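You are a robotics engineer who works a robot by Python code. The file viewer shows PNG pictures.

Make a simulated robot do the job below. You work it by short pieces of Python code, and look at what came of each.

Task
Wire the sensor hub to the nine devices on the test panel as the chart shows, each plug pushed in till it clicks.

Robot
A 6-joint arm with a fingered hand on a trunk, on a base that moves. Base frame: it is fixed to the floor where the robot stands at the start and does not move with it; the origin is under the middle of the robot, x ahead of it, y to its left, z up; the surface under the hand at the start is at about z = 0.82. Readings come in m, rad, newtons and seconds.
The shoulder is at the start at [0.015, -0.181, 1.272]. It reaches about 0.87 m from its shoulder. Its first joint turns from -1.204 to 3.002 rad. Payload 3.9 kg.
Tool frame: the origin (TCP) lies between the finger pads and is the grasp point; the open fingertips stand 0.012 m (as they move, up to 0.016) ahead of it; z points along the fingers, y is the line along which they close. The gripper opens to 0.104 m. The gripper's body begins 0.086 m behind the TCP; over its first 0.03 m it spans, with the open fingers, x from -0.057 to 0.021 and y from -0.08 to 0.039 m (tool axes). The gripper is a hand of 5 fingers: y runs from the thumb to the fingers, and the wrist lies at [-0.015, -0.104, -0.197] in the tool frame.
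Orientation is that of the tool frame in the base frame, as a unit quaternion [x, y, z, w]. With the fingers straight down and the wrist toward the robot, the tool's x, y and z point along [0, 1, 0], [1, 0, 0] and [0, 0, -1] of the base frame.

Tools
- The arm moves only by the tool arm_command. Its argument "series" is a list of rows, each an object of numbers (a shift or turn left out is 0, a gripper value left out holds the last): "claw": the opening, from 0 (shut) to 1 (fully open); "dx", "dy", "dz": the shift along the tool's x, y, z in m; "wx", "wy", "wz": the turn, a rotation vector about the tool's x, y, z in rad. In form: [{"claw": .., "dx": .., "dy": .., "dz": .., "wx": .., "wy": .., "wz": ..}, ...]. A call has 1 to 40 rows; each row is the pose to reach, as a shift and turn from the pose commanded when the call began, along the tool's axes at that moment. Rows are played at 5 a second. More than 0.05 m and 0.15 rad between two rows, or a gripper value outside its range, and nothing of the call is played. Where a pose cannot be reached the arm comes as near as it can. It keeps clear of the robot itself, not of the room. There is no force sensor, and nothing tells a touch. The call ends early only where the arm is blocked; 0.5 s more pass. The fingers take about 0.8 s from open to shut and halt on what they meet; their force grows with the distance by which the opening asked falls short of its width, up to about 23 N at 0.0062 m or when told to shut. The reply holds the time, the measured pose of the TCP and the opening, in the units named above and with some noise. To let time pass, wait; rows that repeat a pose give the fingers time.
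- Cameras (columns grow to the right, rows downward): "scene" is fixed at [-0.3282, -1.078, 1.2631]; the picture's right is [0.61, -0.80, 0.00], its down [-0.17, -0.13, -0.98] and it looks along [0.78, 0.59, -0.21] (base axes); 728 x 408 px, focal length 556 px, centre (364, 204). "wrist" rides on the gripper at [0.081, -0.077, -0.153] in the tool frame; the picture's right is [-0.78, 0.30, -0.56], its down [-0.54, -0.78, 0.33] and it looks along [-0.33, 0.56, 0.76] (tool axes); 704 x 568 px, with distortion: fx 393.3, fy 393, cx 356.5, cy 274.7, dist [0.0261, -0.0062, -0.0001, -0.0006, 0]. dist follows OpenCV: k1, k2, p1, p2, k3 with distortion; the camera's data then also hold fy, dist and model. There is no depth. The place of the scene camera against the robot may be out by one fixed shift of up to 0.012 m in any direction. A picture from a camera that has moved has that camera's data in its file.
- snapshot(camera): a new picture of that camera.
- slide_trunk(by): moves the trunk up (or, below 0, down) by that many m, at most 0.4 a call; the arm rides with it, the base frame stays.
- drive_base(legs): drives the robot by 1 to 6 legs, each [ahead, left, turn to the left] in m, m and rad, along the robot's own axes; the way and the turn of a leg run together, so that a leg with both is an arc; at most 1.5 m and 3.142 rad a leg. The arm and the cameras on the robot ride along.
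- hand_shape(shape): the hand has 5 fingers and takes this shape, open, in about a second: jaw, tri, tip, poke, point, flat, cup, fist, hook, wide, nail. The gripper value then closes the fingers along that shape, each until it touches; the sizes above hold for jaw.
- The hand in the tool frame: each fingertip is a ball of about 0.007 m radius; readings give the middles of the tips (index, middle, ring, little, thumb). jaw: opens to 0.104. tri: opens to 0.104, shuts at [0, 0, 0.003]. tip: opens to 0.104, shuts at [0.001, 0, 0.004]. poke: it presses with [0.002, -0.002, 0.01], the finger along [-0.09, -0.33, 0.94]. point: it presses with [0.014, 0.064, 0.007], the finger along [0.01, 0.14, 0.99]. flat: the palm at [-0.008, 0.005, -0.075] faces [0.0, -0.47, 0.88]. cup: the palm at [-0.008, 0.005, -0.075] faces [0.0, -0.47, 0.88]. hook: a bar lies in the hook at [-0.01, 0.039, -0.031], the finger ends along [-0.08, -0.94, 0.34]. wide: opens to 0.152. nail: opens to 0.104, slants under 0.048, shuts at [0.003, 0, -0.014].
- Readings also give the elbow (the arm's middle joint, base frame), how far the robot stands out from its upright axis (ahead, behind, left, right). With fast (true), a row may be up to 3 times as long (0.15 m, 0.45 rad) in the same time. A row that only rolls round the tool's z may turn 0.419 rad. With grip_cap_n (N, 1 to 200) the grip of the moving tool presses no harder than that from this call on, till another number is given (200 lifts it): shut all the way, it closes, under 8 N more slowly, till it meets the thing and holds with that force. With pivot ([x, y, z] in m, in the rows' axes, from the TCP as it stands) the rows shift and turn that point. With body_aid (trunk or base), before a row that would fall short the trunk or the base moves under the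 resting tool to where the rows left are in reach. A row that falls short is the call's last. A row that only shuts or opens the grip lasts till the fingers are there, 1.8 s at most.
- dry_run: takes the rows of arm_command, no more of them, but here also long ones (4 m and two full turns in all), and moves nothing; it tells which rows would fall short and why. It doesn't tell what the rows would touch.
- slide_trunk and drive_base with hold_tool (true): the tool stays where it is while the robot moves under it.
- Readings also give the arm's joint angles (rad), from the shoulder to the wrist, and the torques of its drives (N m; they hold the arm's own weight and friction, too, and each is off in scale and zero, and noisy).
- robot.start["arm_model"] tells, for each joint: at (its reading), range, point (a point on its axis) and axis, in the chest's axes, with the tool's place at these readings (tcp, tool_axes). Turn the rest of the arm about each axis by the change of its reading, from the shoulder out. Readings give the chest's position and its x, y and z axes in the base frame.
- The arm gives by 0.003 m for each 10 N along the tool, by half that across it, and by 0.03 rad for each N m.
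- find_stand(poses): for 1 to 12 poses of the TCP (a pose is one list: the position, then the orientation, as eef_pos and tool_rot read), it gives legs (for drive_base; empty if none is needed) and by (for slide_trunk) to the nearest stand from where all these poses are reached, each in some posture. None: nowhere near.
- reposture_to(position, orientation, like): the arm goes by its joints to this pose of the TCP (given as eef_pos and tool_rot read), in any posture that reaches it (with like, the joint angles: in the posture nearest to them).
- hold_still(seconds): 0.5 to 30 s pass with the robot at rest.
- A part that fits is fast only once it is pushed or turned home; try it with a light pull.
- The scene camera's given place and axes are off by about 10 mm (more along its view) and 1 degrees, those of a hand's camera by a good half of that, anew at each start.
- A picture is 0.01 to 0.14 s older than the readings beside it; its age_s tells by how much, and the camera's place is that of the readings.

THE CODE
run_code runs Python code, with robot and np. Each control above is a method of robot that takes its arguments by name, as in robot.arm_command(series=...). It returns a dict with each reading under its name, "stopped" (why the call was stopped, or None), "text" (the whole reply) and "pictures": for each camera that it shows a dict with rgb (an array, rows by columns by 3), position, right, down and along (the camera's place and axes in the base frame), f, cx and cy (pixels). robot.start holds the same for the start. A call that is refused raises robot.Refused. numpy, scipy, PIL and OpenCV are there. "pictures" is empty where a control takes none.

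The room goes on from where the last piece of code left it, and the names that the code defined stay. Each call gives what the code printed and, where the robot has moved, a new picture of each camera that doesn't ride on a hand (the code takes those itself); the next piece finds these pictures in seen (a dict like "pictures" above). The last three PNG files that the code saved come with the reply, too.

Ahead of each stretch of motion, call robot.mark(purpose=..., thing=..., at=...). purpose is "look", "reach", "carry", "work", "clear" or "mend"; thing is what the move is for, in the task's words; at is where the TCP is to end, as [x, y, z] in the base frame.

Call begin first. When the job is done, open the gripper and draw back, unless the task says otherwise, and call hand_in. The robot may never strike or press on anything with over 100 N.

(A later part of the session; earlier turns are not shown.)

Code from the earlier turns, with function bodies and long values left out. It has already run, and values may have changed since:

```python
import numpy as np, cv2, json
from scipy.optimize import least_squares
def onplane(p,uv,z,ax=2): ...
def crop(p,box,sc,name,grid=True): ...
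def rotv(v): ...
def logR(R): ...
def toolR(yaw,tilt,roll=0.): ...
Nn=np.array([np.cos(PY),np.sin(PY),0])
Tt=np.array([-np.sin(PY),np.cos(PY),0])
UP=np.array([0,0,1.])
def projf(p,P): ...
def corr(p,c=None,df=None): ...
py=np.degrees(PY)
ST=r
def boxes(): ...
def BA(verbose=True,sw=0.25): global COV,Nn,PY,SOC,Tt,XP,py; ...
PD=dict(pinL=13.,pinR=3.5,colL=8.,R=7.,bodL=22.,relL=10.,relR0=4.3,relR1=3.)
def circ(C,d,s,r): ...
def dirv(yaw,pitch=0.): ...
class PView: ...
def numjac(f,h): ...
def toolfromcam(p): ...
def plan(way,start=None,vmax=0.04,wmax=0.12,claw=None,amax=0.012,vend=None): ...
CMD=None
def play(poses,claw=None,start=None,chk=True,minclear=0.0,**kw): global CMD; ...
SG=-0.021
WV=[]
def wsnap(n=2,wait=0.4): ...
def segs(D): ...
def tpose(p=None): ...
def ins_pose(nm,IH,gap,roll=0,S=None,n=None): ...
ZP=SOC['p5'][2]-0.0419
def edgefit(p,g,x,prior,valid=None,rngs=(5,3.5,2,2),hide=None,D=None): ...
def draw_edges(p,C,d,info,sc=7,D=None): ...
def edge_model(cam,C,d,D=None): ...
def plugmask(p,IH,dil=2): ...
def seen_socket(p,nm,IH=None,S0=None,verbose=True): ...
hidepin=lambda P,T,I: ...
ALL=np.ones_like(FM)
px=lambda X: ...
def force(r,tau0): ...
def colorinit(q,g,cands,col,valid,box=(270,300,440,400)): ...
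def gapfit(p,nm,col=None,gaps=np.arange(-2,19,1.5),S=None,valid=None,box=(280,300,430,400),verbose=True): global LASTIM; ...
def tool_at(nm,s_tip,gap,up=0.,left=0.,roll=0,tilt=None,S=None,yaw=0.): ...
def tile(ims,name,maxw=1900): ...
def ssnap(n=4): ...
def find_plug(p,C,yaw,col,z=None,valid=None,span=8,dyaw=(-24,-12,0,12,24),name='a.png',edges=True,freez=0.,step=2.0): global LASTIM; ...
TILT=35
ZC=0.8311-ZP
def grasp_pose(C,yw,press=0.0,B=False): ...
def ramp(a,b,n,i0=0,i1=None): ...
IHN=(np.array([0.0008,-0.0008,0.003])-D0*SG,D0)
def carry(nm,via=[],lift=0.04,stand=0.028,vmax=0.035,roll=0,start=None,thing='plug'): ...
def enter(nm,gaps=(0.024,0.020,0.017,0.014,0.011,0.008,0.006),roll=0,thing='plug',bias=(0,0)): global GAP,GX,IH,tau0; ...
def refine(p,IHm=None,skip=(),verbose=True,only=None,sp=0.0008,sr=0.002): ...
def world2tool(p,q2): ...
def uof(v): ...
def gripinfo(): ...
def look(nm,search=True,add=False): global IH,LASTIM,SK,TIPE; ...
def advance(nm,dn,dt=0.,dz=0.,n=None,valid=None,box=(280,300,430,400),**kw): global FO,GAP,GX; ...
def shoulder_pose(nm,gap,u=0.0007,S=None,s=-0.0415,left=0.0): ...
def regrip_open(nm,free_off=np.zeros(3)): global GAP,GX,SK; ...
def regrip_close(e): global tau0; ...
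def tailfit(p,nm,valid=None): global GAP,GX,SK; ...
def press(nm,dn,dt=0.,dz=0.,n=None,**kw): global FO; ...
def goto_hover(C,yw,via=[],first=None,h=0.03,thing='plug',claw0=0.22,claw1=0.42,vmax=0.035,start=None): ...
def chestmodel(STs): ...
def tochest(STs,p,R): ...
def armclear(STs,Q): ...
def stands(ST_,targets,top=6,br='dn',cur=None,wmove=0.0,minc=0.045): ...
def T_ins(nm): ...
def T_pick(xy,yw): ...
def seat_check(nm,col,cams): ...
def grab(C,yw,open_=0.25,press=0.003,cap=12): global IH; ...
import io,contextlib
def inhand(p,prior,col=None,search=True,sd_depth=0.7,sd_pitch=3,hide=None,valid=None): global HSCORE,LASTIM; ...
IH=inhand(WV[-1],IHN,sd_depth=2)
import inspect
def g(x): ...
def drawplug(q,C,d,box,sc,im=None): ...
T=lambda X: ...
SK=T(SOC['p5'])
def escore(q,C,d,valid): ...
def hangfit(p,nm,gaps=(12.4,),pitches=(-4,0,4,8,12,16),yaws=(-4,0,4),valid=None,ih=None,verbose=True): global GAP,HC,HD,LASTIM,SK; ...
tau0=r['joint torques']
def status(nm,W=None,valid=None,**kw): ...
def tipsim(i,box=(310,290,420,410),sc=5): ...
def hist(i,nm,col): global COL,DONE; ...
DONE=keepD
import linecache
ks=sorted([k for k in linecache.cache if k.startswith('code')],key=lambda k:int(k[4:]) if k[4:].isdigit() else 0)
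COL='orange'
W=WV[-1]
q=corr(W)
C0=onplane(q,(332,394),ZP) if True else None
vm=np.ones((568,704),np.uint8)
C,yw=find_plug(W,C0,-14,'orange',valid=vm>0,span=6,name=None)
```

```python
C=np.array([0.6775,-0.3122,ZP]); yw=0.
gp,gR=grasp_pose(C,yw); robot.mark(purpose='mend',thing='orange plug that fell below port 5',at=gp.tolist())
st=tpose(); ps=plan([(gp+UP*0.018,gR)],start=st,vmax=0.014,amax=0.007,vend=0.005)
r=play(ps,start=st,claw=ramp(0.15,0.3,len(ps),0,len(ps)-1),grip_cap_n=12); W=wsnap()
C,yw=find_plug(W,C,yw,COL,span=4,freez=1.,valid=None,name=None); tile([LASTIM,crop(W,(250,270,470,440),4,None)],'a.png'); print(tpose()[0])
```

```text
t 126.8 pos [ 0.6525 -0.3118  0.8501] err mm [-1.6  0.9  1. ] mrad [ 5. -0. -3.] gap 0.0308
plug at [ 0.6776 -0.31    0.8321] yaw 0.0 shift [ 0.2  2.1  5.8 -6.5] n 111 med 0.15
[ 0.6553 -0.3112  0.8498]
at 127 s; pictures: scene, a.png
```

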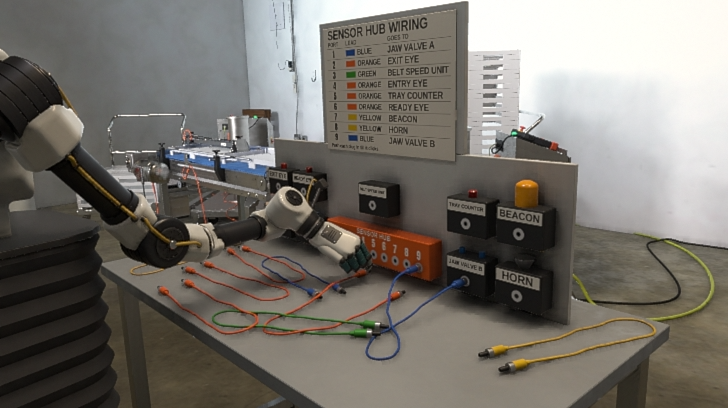

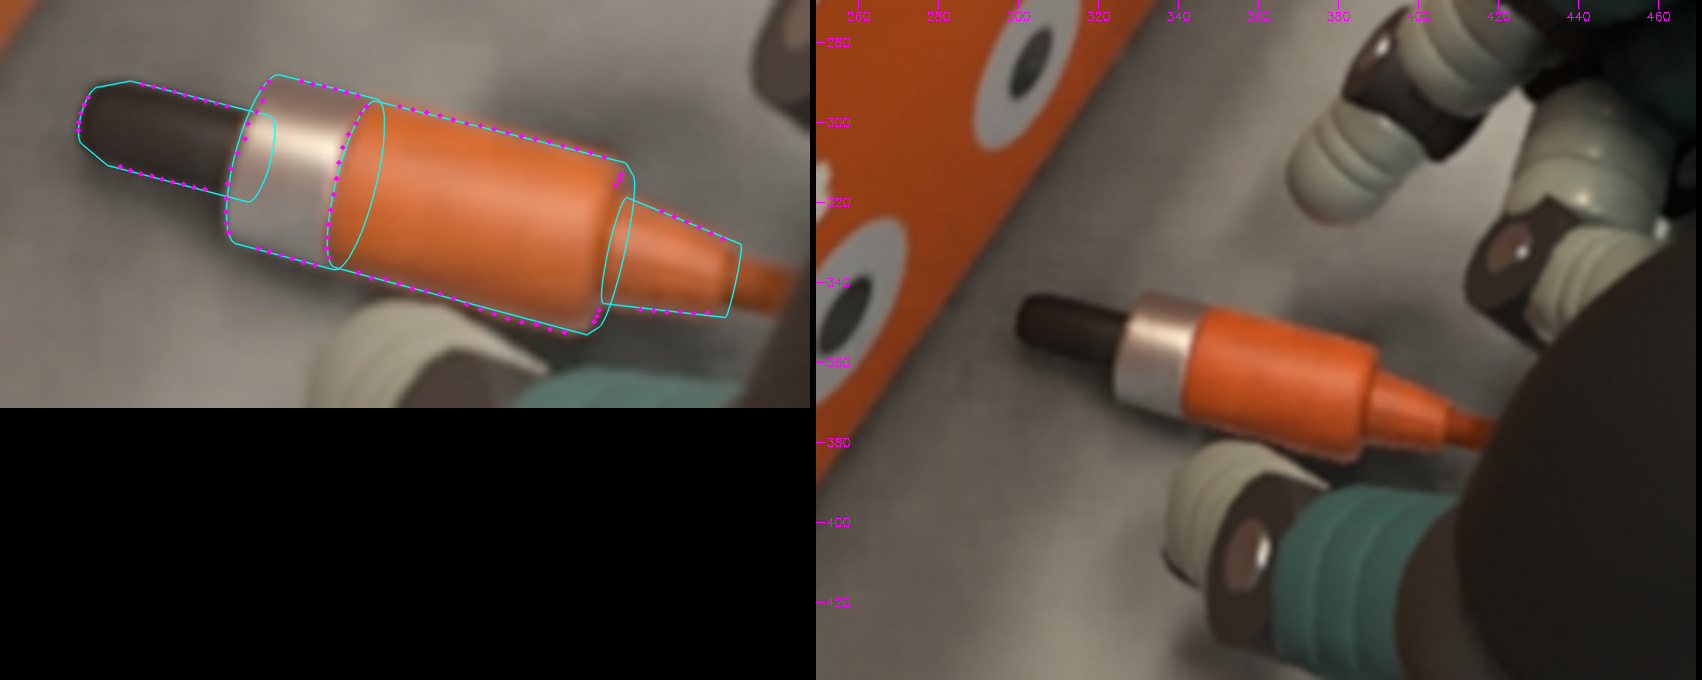

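```python
def freefit(q,C,d,valid=None,sz=10.,sp=15.,rngs=(3.5,2.5,2)):
    y0=np.degrees(np.arctan2(d[1],d[0])); p0=np.degrees(np.arcsin(d[2])); G0=C+d*SG
    def g(x):
        dd=dirv(np.radians(y0+x[3]),np.radians(p0+x[4])); return G0+x[:3]*1e-3-dd*SG,dd
    x,info=edgefit(q,g,np.zeros(5),lambda x:[x[2]/sz,x[4]/sp],np.ones((568,704),bool) if valid is None else valid,rngs=rngs)
    C,d=g(x); print('C',C,'grip z %.4f yaw %.1f pitch %.1f'%((C+d*SG)[2],y0+x[3],p0+x[4]),'score %.0f'%escore(q,C,d,np.ones((568,704),bool) if valid is None else valid)); return C,d,info
q2,ob=refine(W,None,skip=DONE)
Cf,df,info=freefit(q2,C,dirv(0.,np.radians(-6.5)))
S=ssnap(8); qs=corr(S)
tile([draw_edges(q2,Cf,df,info,sc=6),drawplug(qs,Cf,df,(345,255,385,290),20),drawplug(qs,np.r_[0.6775,-0.3125,ZP],dirv(0.02),(345,255,385,290),20)],'a.png')
```

```text
rings ['p3', 'p4', 'p5', 'p6', 'p7', 'p8'] res px 0.07 e mm [-0.1 -0.1  0.3] mrad [-0.3  0.   0.6] sd depth 0.13
C [ 0.6778 -0.3102  0.8321] grip z 0.8345 yaw -0.1 pitch -6.6 score 90
at 127 s; pictures: a.png
```

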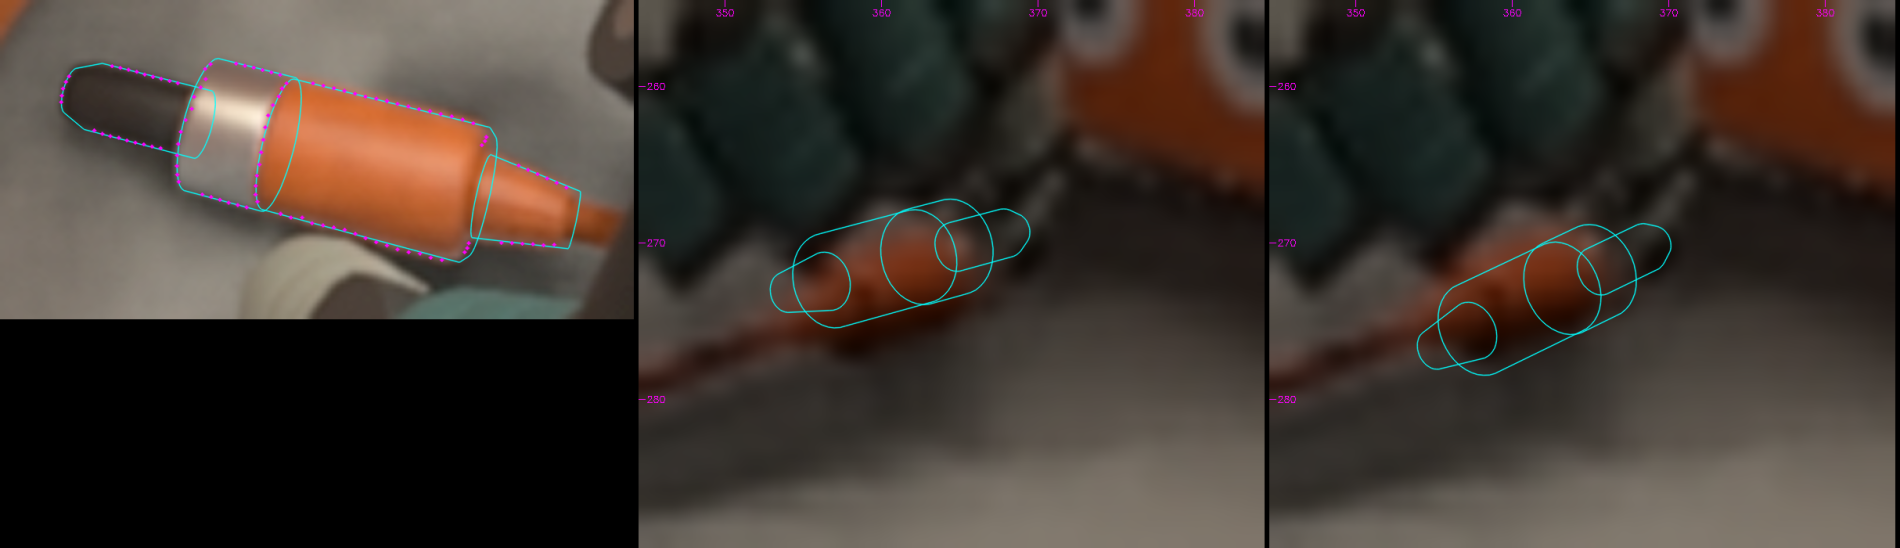

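```python
def g(x):
    d=dirv(np.radians(x[2]),np.radians(x[3])); return np.r_[0.6775+x[0]*1e-3,-0.3115+x[1]*1e-3,ZP+x[4]*1e-3],d
vs=np.ones(qs['rgb'].shape[:2],bool); PV=PView(qs,*g([0,0,0,-5,0]),'orange',pad=2,valid=vs,pinw=0.0)
for wz in (0.05,5):
    x,info=edgefit(q2,g,np.array([0,0,0,-6,0.]),lambda x:np.r_[x[4]/wz,3*PV.res(*g(x),0.7)],ALL,rngs=(3.5,2.5,2))
    print(x.round(2),escore(q2,*g(x),ALL))
    if wz<1: xb,ib=x,info
Cf,df=g(xb)
tile([draw_edges(q2,Cf,df,ib,sc=6),drawplug(qs,Cf,df,(345,255,385,290),20)],'a.png')
```

```text
[ 1.01  0.    0.56 -5.24  0.02] 83.39276695669952
[ 0.9   0.26  0.51 -5.51  0.7 ] 85.96463265604093
at 127 s; pictures: a.png
```

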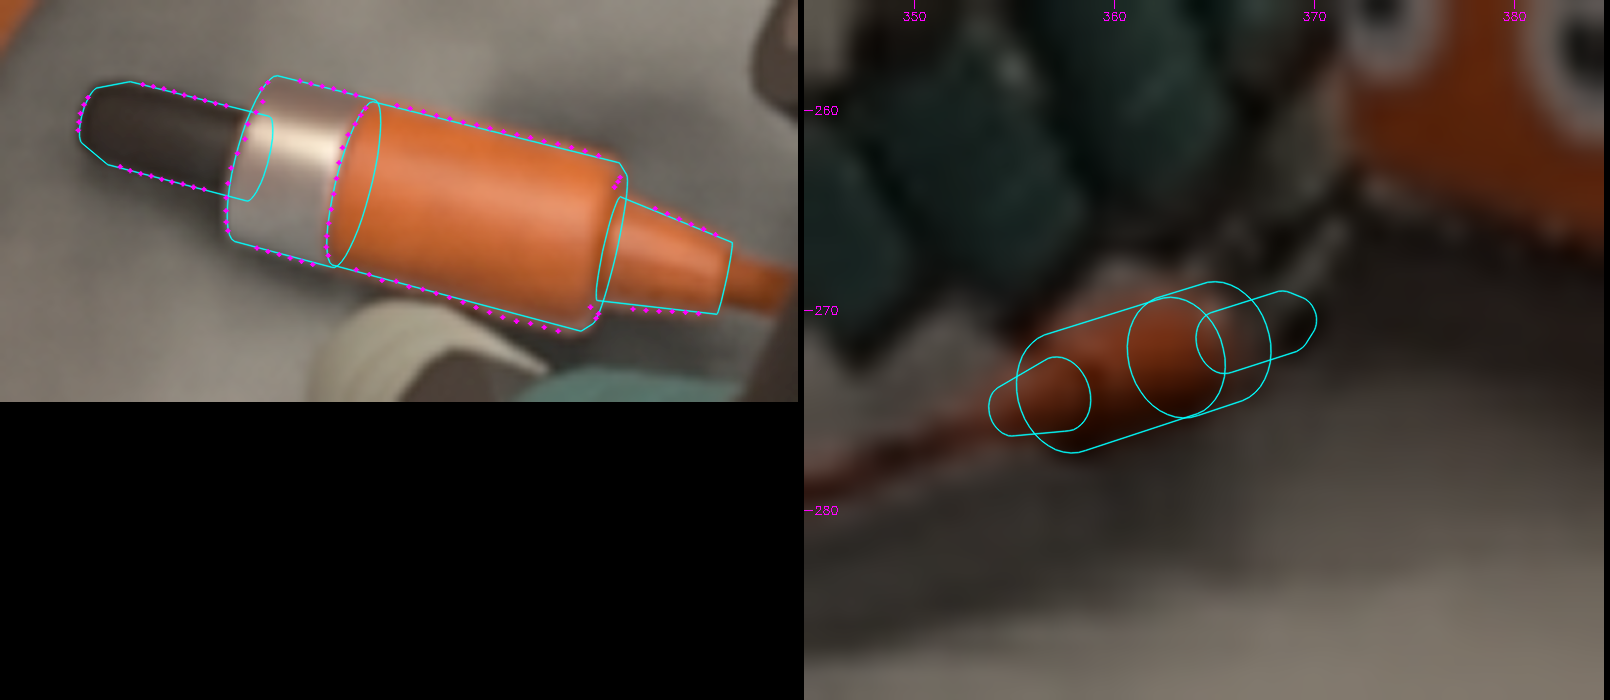

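```python
DT=np.array([np.cos(np.radians(35)),0,np.sin(np.radians(35))]); UT=np.array([np.sin(np.radians(35)),0,-np.cos(np.radians(35))])
def gpose(C,d,u0=-0.0016,s0=0.003,y0=-0.0005):
    R=toolR(np.degrees(np.arctan2(d[1],d[0])),TILT+np.degrees(np.arcsin(d[2])))
    return C+d*SG-R@(DT*s0+UT*u0+np.array([0,y0,0])),R
def grab2(C,d,u0=-0.0016,open_=0.25,cap=12):
    global IH
    gp,gR=gpose(C,d,u0); st=tpose()
    ps=plan([(gp+UP*0.008,gR),(gp,gR)],start=st,vmax=0.010,amax=0.008,vend=0.004); n=len(ps)
    cl=[0.2,0.16,0.125,0.095,0.075]
    r=play(ps+[ps[-1]]*len(cl),start=st,claw=[open_]*n+cl,minclear=-0.006,grip_cap_n=cap)
    W=wsnap(wait=0.2); P,R=tpose(); print('tcp z %.4f, off command'%P[2],((P-gp)*1e3).round(1))
    IH=inhand(W,(R.T@(C-P),R.T@d),sd_depth=1,sd_pitch=1.5); gripinfo(); return r
r=grab2(Cf,df); tile([LASTIM,tipsim(-1)],'a.png')
```

```text
t 129.8 pos [ 0.6525 -0.3129  0.8337] err mm [-2.3 -0.7  1.2] mrad [-5.  2. -1.] gap 0.0151
tcp z 0.8334, off command [-1.1 -0.3  0.9]
in hand: score 58 grip pt [2.4 0.  2. ] yaw 3.1 pitch -1.5
gap 0.0151 index [0.0006, 0.013, 0.0033] thumb [0.0002, -0.0107, 0.0017] u: index -2.4 thumb -1.3 plug -0.2
at 130 s; pictures: scene, a.png
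```

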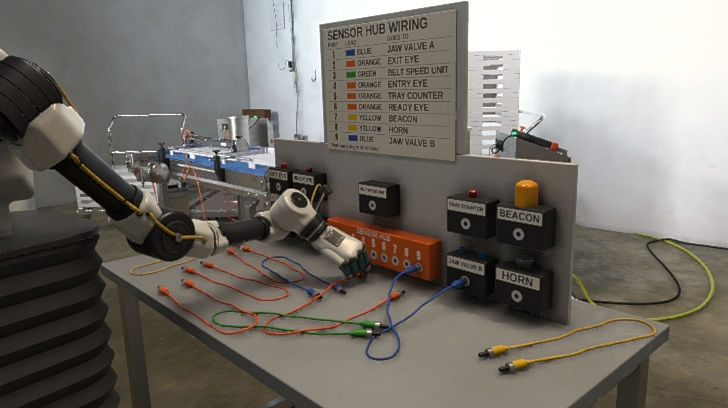

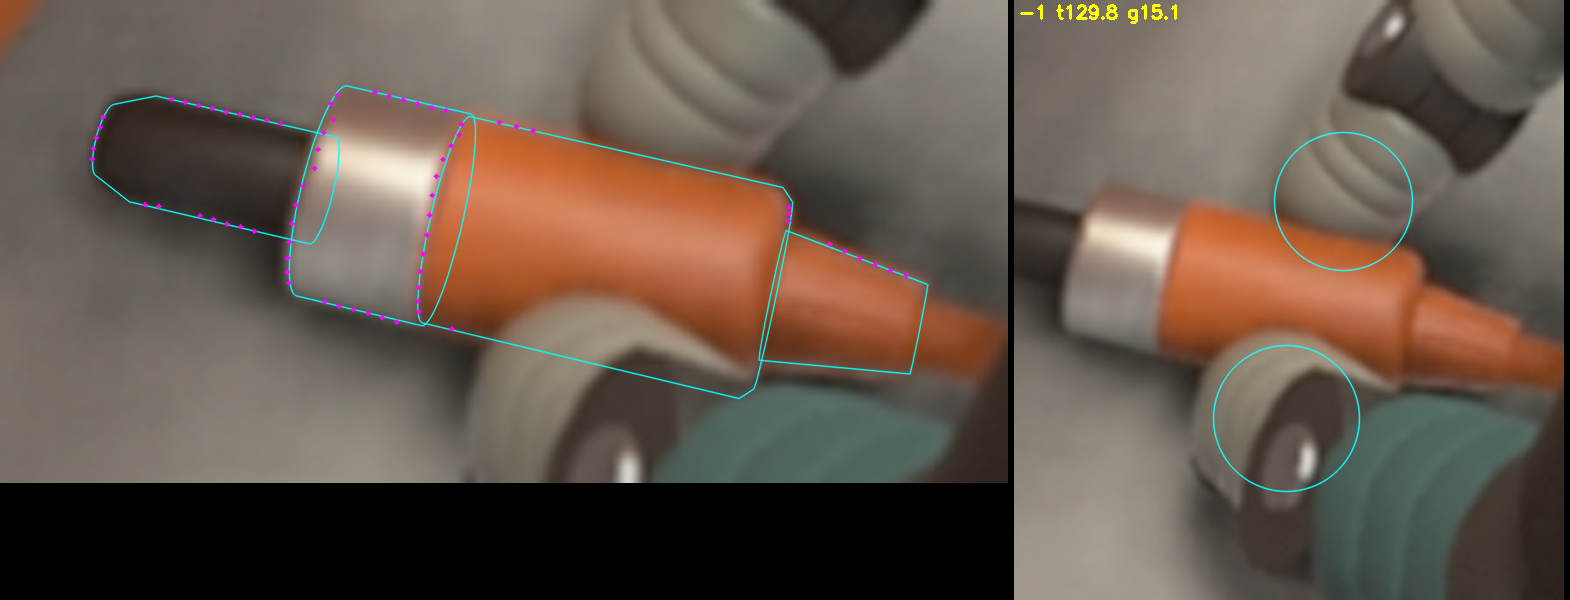

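```python
IH=(IH[0]+UT*(-0.0008),IH[1])
pre=ins_pose('p5',IH,0.028); fin=ins_pose('p5',IH,0.020); cs=tpose()
robot.mark(purpose='carry',thing='orange plug to port 5',at=fin[0].tolist())
ps=plan([(cs[0]-Nn*0.011+UP*0.016,cs[1]),pre,fin],start=cs,vmax=0.016,amax=0.008,vend=0.004); print(len(ps))
r=play(ps,start=cs,minclear=-0.006)
e,d=look('p5'); im1=LASTIM; S=ssnap(12); qs=corr(S); P,R=tpose()
Cw,dw=P+R@IH[0]-(SK-SOC['p5']),R@IH[1]
b=(358,243,384,269); tile([im1,crop(S,b,20,None),drawplug(qs,Cw,dw,b,20)],'a.png')
```

```text
6
t 131.3 pos [ 0.6499 -0.3155  0.8722] err mm [-0.9  0.6  0.7] mrad [-1.  0.  3.] gap 0.0151
in hand: score 59 grip pt [2.1 0.4 3. ] yaw 3.5 pitch -1.6
gap 0.0151 index [0.0006, 0.013, 0.0033] thumb [0.0011, -0.0117, 0.0011] u: index -2.4 thumb -0.3 plug -1.2
rings ['p3', 'p4', 'p5', 'p6', 'p7', 'p8', 'BELT'] res px 0.11 e mm [-0.9  0.2  0.4] mrad [ 1.7 -1.1 -0.1] sd depth 0.07
collar (n,t,z) mm [-19.36   0.29  -1.52] tip [-3.36  0.41 -1.56] yaw,pitch deg [ 0.45 -0.12]
at 131 s; pictures: scene, a.png
```

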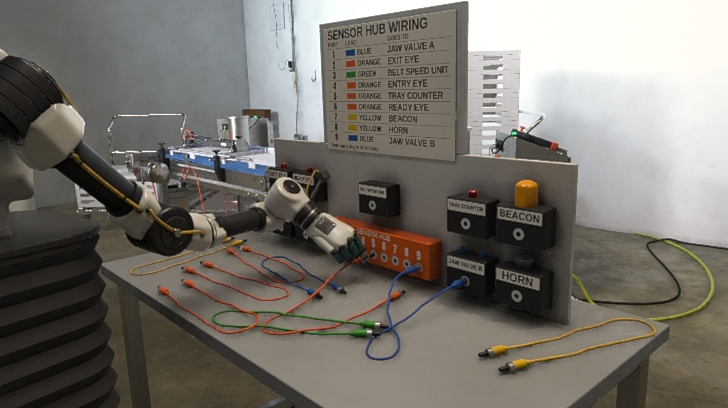

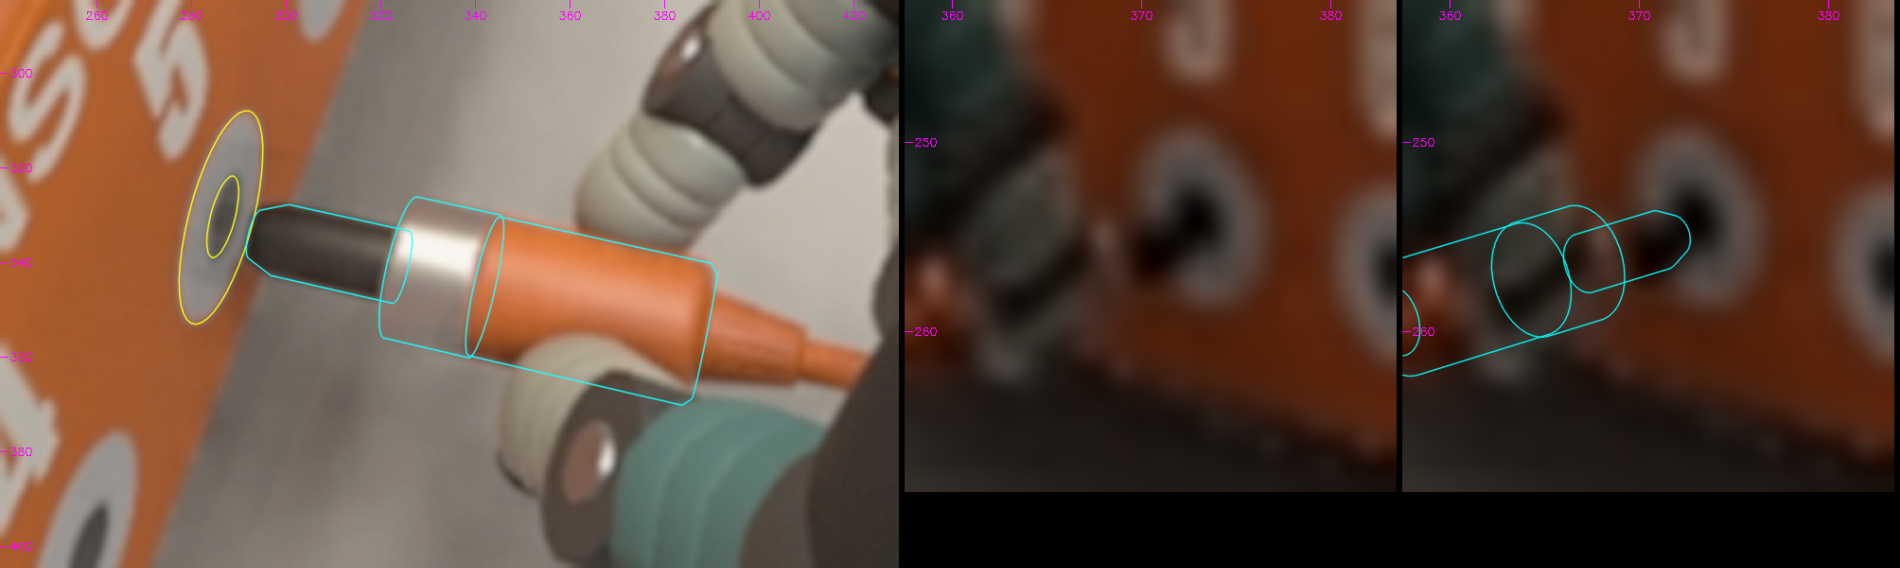

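```python
def polymask(uv,box,ssn=8):
    m=np.zeros(((box[3]-box[1])*ssn,(box[2]-box[0])*ssn),np.uint8); h=cv2.convexHull(((uv-box[:2]+.5)*ssn-.5).astype(np.float32))[:,0]
    cv2.fillConvexPoly(m,np.round(h*16).astype(np.int32),1,cv2.LINE_8,4); return m.astype(np.float32)
def scenetip(S,nm,W=None,ih=None,show=True):
    """offset of the pin along the hand camera's line of sight, from the scene picture"""
    global LASTIM
    W=WV[-1] if W is None else W; ih=IH if ih is None else ih; qs=corr(S); P,R=toolfromcam(W); S0=SOC[nm]
    C=P+R@ih[0]-(SK-S0); d=R@ih[1]; vv=P+R@ih[0]+d*0.008-corr(W)['position']; vv-=d*(vv@d); vv/=np.linalg.norm(vv)
    c=np.round(projf(qs,S0)).astype(int); box=np.array([c[0]-16,c[1]-12,c[0]+12,c[1]+12]); im=qs['rgb'][box[1]:box[3],box[0]:box[2]].astype(float); sh=(box[2]-box[0],box[3]-box[1])
    dn=lambda m:cv2.resize(m,sh,interpolation=cv2.INTER_AREA)
    pinuv=lambda o:projf(qs,np.concatenate([circ(C+vv*o*1e-3,d,a,r) for a,r in segs(PD)[0][1]]))
    ring=projf(qs,circ(S0,Nn,0,11.25)); hole=projf(qs,circ(S0,Nn,0,4.3)); col=projf(qs,np.concatenate([circ(C,d,a,r+1.5) for a,r in [(0,7.4),(-35,9)]]))
    msk=(cv2.dilate(dn(np.maximum(polymask(ring,box),polymask(pinuv(0),box))),np.ones((3,3)))>0.2)&(cv2.dilate(dn(polymask(col,box)),np.ones((3,3)))<0.3)
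    def model(x):
        a=polymask(pinuv(x[2])+x[:2],box); r_=polymask(ring+x[:2],box); h=polymask(hole+x[:2],box)
        L=[(1-r_)*(1-a),(r_-h)*(1-a),np.maximum(h,a)]; A=np.stack([dn(cv2.GaussianBlur(l,(0,0),8*abs(x[3]))) for l in L],-1)
        co=np.linalg.lstsq(A[msk],im[msk],rcond=None)[0]; return A@co
    f=lambda x:(model(x)-im)[msk].ravel()
    so=min([least_squares(f,[0,0,o,0.6],jac=numjac(f,np.array([.15,.15,.4,.1])),max_nfev=15) for o in (-2,2)],key=lambda s:s.cost); x=so.x
    sd=np.sqrt(np.diag(np.linalg.inv(so.jac.T@so.jac))*3*so.cost*2/len(so.fun))
    print('scene: ring px',x[:2].round(2),'pin farther from hand cam by %.2f +- %.2f mm, blur %.2f rms %.1f'%(x[2],sd[2],x[3],np.sqrt(2*so.cost/len(so.fun))),'-> tip (n,t,z)',(np.array([Nn,Tt,UP])@(C+d*0.016+vv*x[2]*1e-3-S0)*1e3).round(2))
    up=lambda z:cv2.resize(np.clip(z*1.6,0,255).astype(np.uint8),None,fx=12,fy=12,interpolation=cv2.INTER_NEAREST)
    LASTIM=np.concatenate([up(im),up(model(x)*msk[...,None])],1); return vv*x[2]*1e-3,sd[2]
o,sd=scenetip(S,'p5'); tile([LASTIM],'a.png')
```

```text
scene: ring px [-0.02 -0.  ] pin farther from hand cam by 1.11 +- 0.13 mm, blur 0.56 rms 3.6 -> tip (n,t,z) [-3.36 -0.05 -2.57]
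at 131 s; pictures: a.png
```

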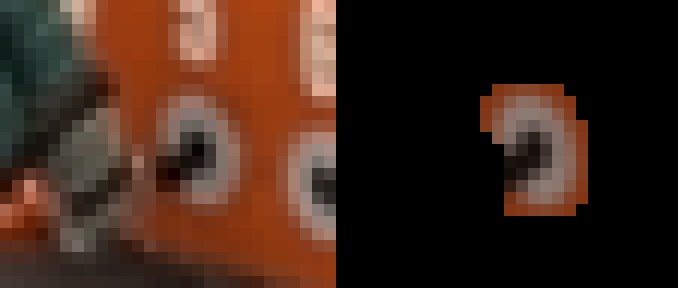

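```python
def fuse(o,frac=0.5):
    global IH
    P,R=tpose(); ot=R.T@o; G_=IH[0]+IH[1]*SG+ot*frac; T_=IH[0]+IH[1]*0.010+ot; d=(T_-G_)/np.linalg.norm(T_-G_); IH=(G_-d*SG,d)
    print('fused: grip u %.1f y %.1f pitch %.1f yaw %.1f'%(uof(G_),G_[1]*1e3,np.degrees(np.arcsin(uof(d)*1e-3)),np.degrees(-d[1])))
def look2(nm,search=True):
    look(nm,search=search); im1=LASTIM; S=ssnap(12); o,sd=scenetip(S,nm); im2=LASTIM
    if sd<0.7: fuse(o)
    return [im1,im2]
fuse(o)
st=tpose(); tg=ins_pose('p5',IH,0.0178,S=SK)
r=play([tg,tg],start=st,minclear=0.003)
ims=look2('p5',search=False); tile(ims,'a.png')
```

```text
fused: grip u -1.7 y 0.6 pitch -2.5 yaw 3.1
t 131.8 pos [ 0.6513 -0.3167  0.8746] err mm [-0.3 -1.1  2.2] mrad [-6. -1. -0.] gap 0.0151
in hand: score 55 grip pt [2.  0.5 3.1] yaw 3.5 pitch -1.6
gap 0.0151 index [0.0006, 0.013, 0.0033] thumb [0.0011, -0.0117, 0.0011] u: index -2.4 thumb -0.3 plug -1.4
rings ['p3', 'p4', 'p5', 'p6', 'p7', 'p8', 'BELT'] res px 0.29 e mm [-1.5 -0.8  0.6] mrad [ 2.3 -0.9  2.7] sd depth 0.08
collar (n,t,z) mm [-17.78  -0.57   1.53] tip [-1.78 -0.4   1.76] yaw,pitch deg [0.61 0.84]
scene: ring px [0.03 0.03] pin farther from hand cam by 0.99 +- 0.20 mm, blur 0.54 rms 3.4 -> tip (n,t,z) [-1.76 -0.81  0.87]
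fused: grip u -1.8 y 0.7 pitch -2.4 yaw 3.1
at 132 s; pictures: scene, a.png
```

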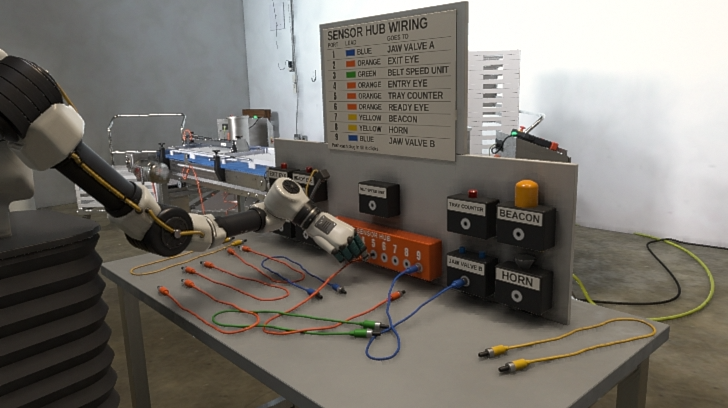

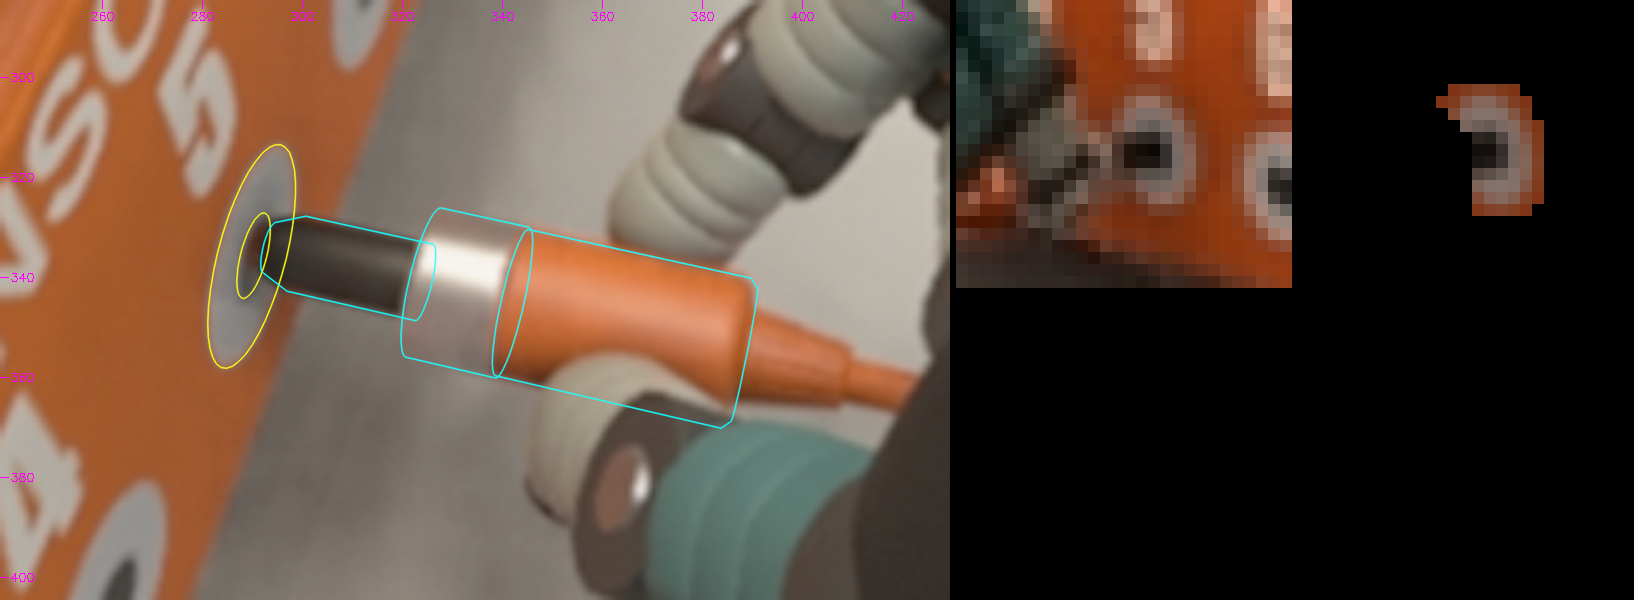

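```python
def halfstart(k=0.5):
    P,R=tpose(); return (CMD[0]+k*(P-CMD[0]),rotv(k*logR(R@CMD[1].T))@CMD[1])
def enter2(nm,gaps=(0.0165,0.014,0.0115,0.0095,0.008),thing='plug',k=0.5,roll=0):
    global tau0
    robot.mark(purpose='work',thing=thing,at=ins_pose(nm,IH,0,roll,S=SK)[0].tolist())
    st=halfstart(k); tau0=ST['joint torques']; ps=[]
    for g in gaps:
        p,R=ins_pose(nm,IH,g,roll,S=SK); kk=max(0,0.014-g); ps.append((p+Tt*(0.08*kk)-UP*(0.1*kk),R))
    r=play(ps,start=st,minclear=0.003); W=wsnap(wait=0.25); print('force',force(r,tau0),'pose err',(np.array([Nn,Tt,UP])@(tpose()[0]-CMD[0])*1e3).round(1))
    return status(nm,gaps=np.arange(5,16,1.5),pitches=(-4,0,4,8),ih=IH)
x=enter2('p5',thing='orange plug into port 5'); tile([LASTIM,tipsim(-1,sc=4)],'a.png')
```

```text
t 133.1 pos [ 0.6584 -0.317   0.8721] err mm [-2.3 -1.2  0.7] mrad [-5.  3.  0.] gap 0.0151
force [ 5.   0.3 -0.4] pose err [-2.  -1.6 -0.4]
score 48 gap 10.8 yaw -0.3 pitch 2.0 off [ 0. -0.] others [(48, np.float64(2.1)), (48, np.float64(2.0)), (31, np.float64(15.4)), (48, np.float64(1.9)), (48, np.float64(1.9))] rings 6
tips s -21.9 | u: index -2.4 thumb -1.6 plug -1.6 axis -0.4 | y: mid 0.9 plug 0.9 axis 1.1 | width 10.2
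at 133 s; pictures: scene, a.png
```

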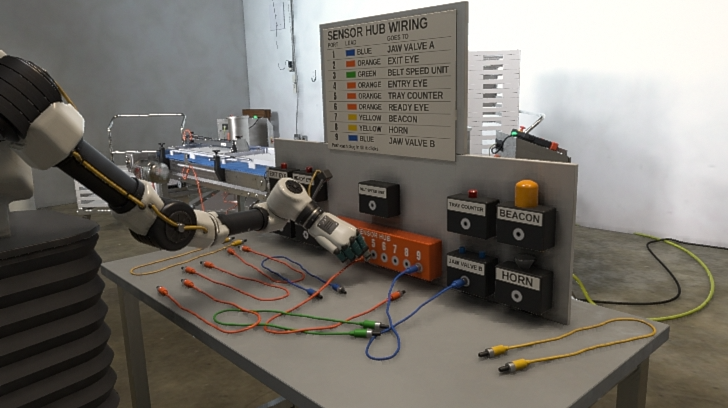

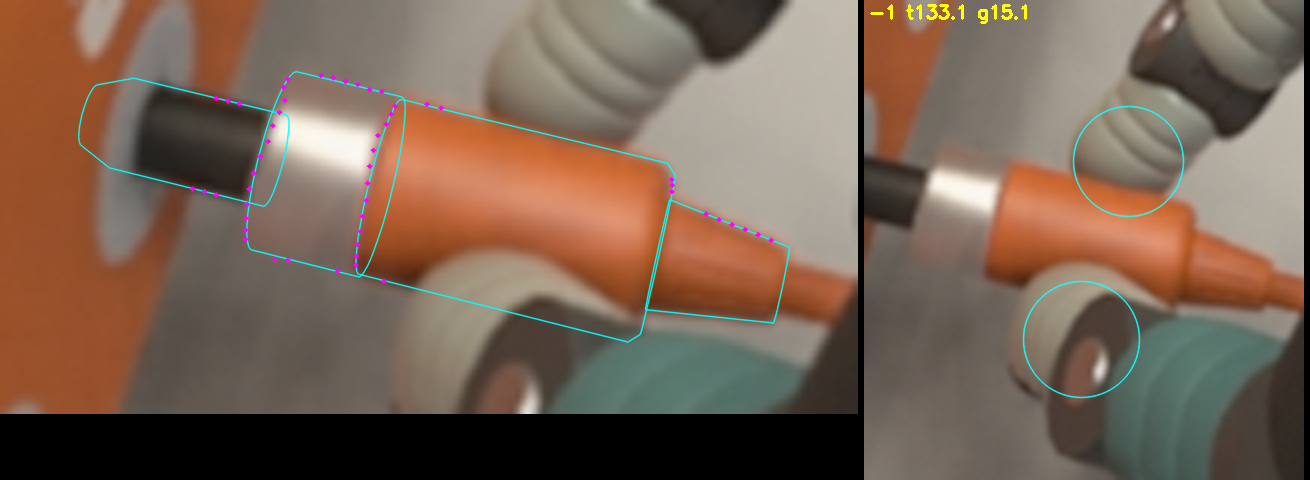

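```python
def push(nm,dn,dt=0.,dz=0.,n=None,valid=None,**kw):
    global FO
    c0=CMD; n=n or max(1,int(np.ceil(abs(dn)/0.003)))
    ps=[(c0[0]+(Nn*dn+Tt*dt+UP*dz)*(k+1)/n,c0[1]) for k in range(n)]
    r=play(ps,start=c0,minclear=0.0,**kw); W=wsnap(wait=0.25); FO=force(r,tau0); print('force',FO,'tips',(np.array(r['fingertips'])[[0,4]]*1e3).round(1).tolist(),'pose err',(np.array([Nn,Tt,UP])@(tpose()[0]-CMD[0])*1e3).round(1))
    return status(nm,gaps=np.arange(-0.5,GAP+3,1.5),pitches=(-4,0,4),yaws=(-4,0,4),valid=valid)
x=push('p5',0.006,dt=0.0006,dz=0.0002); tile([LASTIM,tipsim(-1,sc=4)],'a.png')
```

```text
t 133.9 pos [ 0.6642 -0.317   0.8738] err mm [-2.6 -0.7  2.2] mrad [-1.  4. -7.] gap 0.015
force [ 4.8  1.2 -0.3] tips [[0.6, 13.0, 3.3], [-0.7, -11.2, 2.3]] pose err [-0.9 -0.4  1.4]
score 38 gap 6.4 yaw -0.3 pitch 0.5 off [ 0.1 -0. ] others [(37, np.float64(0.4)), (38, np.float64(0.5)), (37, np.float64(0.4)), (38, np.float64(0.4)), (27, np.float64(24.9))] rings 6
tips s -21.1 | u: index -2.4 thumb -2.3 plug -2.1 axis -1.9 | y: mid 0.9 plug 1.0 axis 1.2 | width 10.2
at 134 s; pictures: scene, a.png
```

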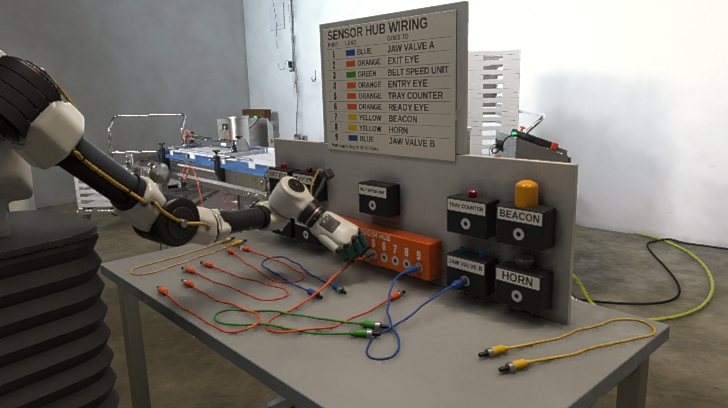

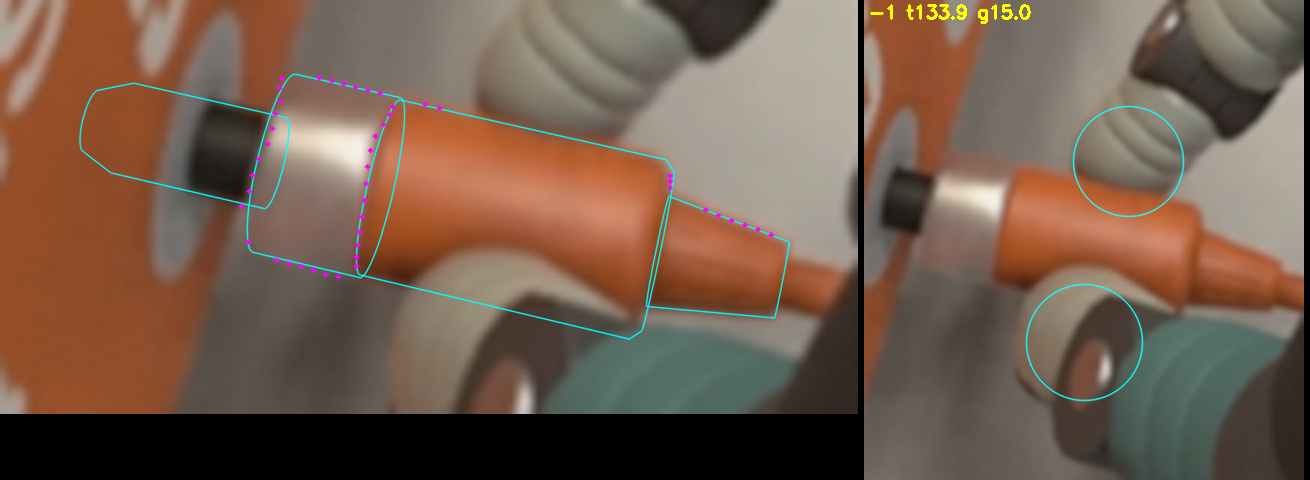

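```python
x=push('p5',0.012,dt=0.0016,dz=-0.0016,n=3,claw=0.04,grip_cap_n=19); tile([LASTIM,tipsim(-1,sc=4)],'a.png')
```

```text
t 135.1 pos [ 0.6761 -0.3195  0.8786] err mm [-2.7 -2.6  8.6] mrad [-8. -2. -7.] gap 0.0122
force [ 8.   2.  -9.9] tips [[2.9, 8.7, 1.6], [2.3, -5.2, -0.4]] pose err [-0.8 -2.3  8.5]
score 31 gap 14.2 yaw -30.2 pitch -43.8 off [-0.1  0.1] others [(26, np.float64(0.8)), (26, np.float64(0.8)), (26, np.float64(1.0)), (24, np.float64(-4.2)), (26, np.float64(0.1))] rings 6
tips s 0.3 | u: index 0.4 thumb 1.6 plug 3.4 axis -7.5 | y: mid 1.7 plug -4.2 axis 1.8 | width -0.1
at 135 s; pictures: scene, a.png
```

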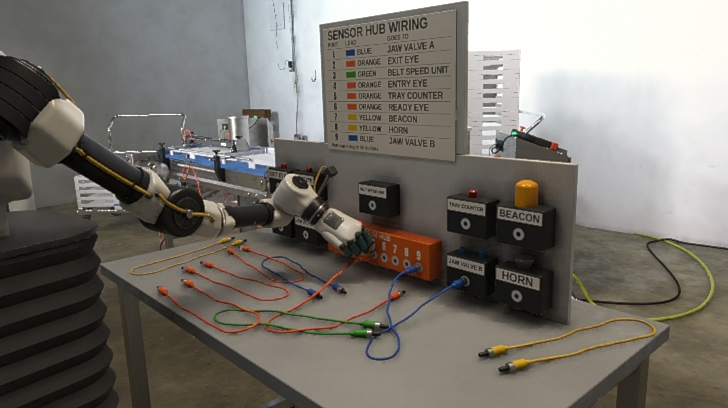

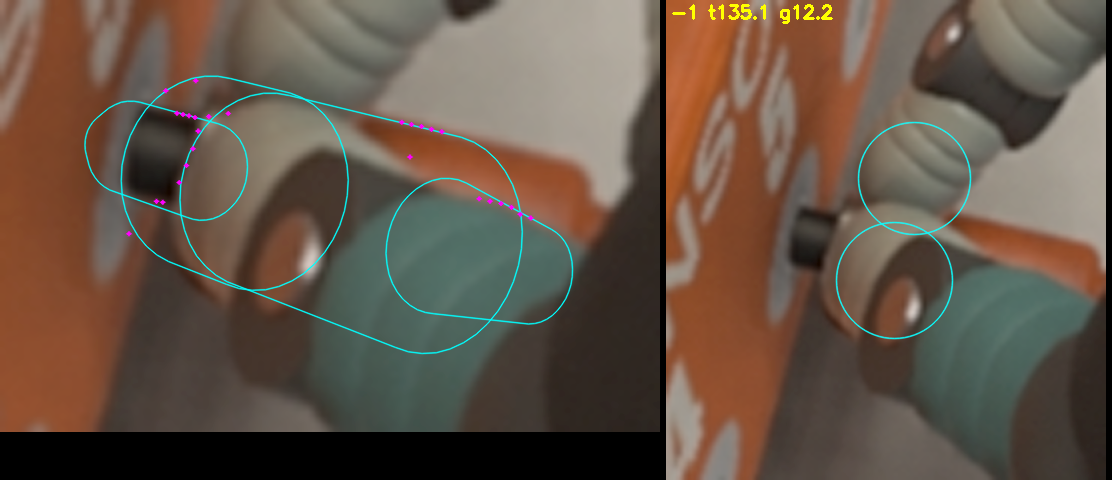

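```python
GAP=6.4
def sh_pose(gap,u=0.002,s=-0.0415,yaw=-8,left=0.0,S=None):
    """socket axis passes u above the tool origin, tips s behind the collar front"""
    S=SK if S is None else S; R=toolR(py+yaw,TILT)
    return S+Nn*(s-gap)-R@DT*0.0025-UP*u+Tt*(left-0.0002),R
def to_shoulder(nm,start=None,hold=2,u=0.002,yaw=-8,claw=0.2,thing=None):
    global tau0
    c0=CMD if start is None else start; tg=sh_pose(GAP*1e-3,u=u,yaw=yaw)
    mid=(tg[0]+Nn*0.006+UP*((c0[0]-tg[0])[2]*0.6),tg[1])
    ps=[c0]*hold+plan([tg],start=c0,vmax=0.012,wmax=0.06,amax=0.006,vend=0.004)
    r=play(ps,start=c0,minclear=0.0,claw=claw); W=wsnap(wait=0.25)
    x=status(nm,gaps=np.arange(-0.5,13,1.5),pitches=(-3,0,3),yaws=(-3,0,3),valid=ALL)
    tg=sh_pose(GAP*1e-3,u=u,yaw=yaw); e=np.array([Nn,Tt,UP])@(tpose()[0]-tg[0]); print('hand off by',(e*1e3).round(1)); return e
robot.mark(purpose='work',thing='orange plug in port 5: push it home from behind',at=sh_pose(0.0)[0].tolist())
c0=CMD; a=(c0[0]-Nn*0.001+UP*0.006-Tt*0.001,c0[1]); play([a],start=c0,claw=0.2,minclear=0.0,grip_cap_n=10)
e=to_shoulder('p5',hold=0); tile([LASTIM,crop(WV[-1],(250,270,470,440),4,None)],'a.png')
```

```text
t 136.4 pos [ 0.6757 -0.3195  0.8785] err mm [-2.  -1.8  2.5] mrad [-0.  2. -2.] gap 0.0194
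t 138.6 pos [ 0.6441 -0.3164  0.871 ] err mm [ 0.3 -1.7  2. ] mrad [-5. -2. -4.] gap 0.0186
score 76 gap 6.4 yaw -1.8 pitch -2.6 off [0.1 0.2] others [(76, np.float64(-2.6)), (76, np.float64(-2.6)), (76, np.float64(-2.5)), (45, np.float64(-2.0)), (76, np.float64(-2.6))] rings 6
tips s -41.1 | u: index -4.1 thumb -2.3 plug 3.6 axis 1.1 | y: mid -0.9 plug -2.0 axis -0.4 | width 22.9
hand off by [ 0.7 -0.2  0.9]
at 139 s; pictures: scene, a.png
```

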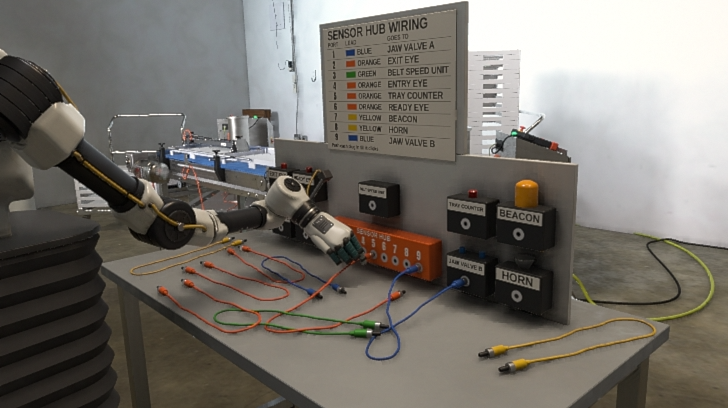

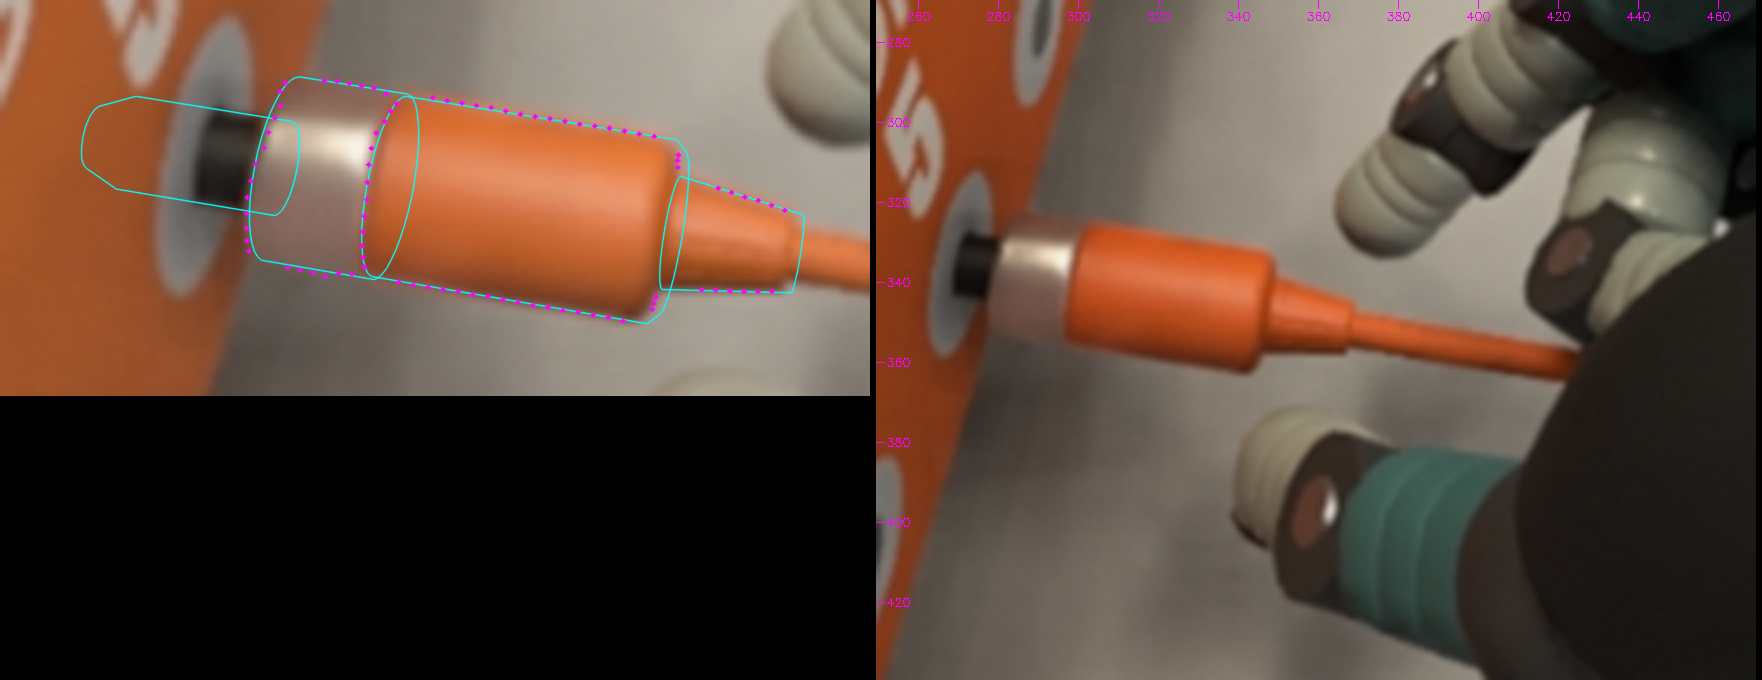

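```python
def close_behind(e,k=0.7,cap=10):
    global tau0
    c0=CMD; a=(c0[0]-k*np.array([Nn,Tt,UP]).T@e+Nn*0.001,c0[1])
    r=play([a,a,a],start=c0,minclear=0.0,claw=0.0,grip_cap_n=cap); tau0=r['joint torques']; print((np.array(r['fingertips'])[[0,4]]*1e3).round(1).tolist())
close_behind(e); N0=CMD
x=push('p5',0.014,dt=0.0018,dz=-0.001,n=4); tile([LASTIM,crop(WV[-1],(250,270,470,440),4,None)],'a.png')
```

```text
t 140.5 pos [ 0.6439 -0.3145  0.8719] err mm [-0.5  0.1  3.5] mrad [-5. -2. -4.] gap 0.0
[[1.4, 6.2, 4.7], [-0.1, -8.9, 2.8]]
t 141.7 pos [ 0.6516 -0.3163  0.8678] err mm [-6.9 -0.9  0.4] mrad [-1.  6. -7.] gap 0.0
force [12.3  1.   0.9] tips [[1.4, 6.2, 4.7], [-3.4, -5.0, 2.1]] pose err [-3.7 -2.3 -1.9]
score 49 gap 5.3 yaw -3.4 pitch -6.8 off [0.1 0.2] others [(49, np.float64(-6.9)), (49, np.float64(-6.8)), (35, np.float64(-7.1)), (36, np.float64(-7.0)), (41, np.float64(-10.3))] rings 6
tips s -33.1 | u: index -3.0 thumb -3.7 plug 10.0 axis 5.1 | y: mid 0.6 plug -2.4 axis 0.3 | width -2.8
at 142 s; pictures: scene, a.png
```

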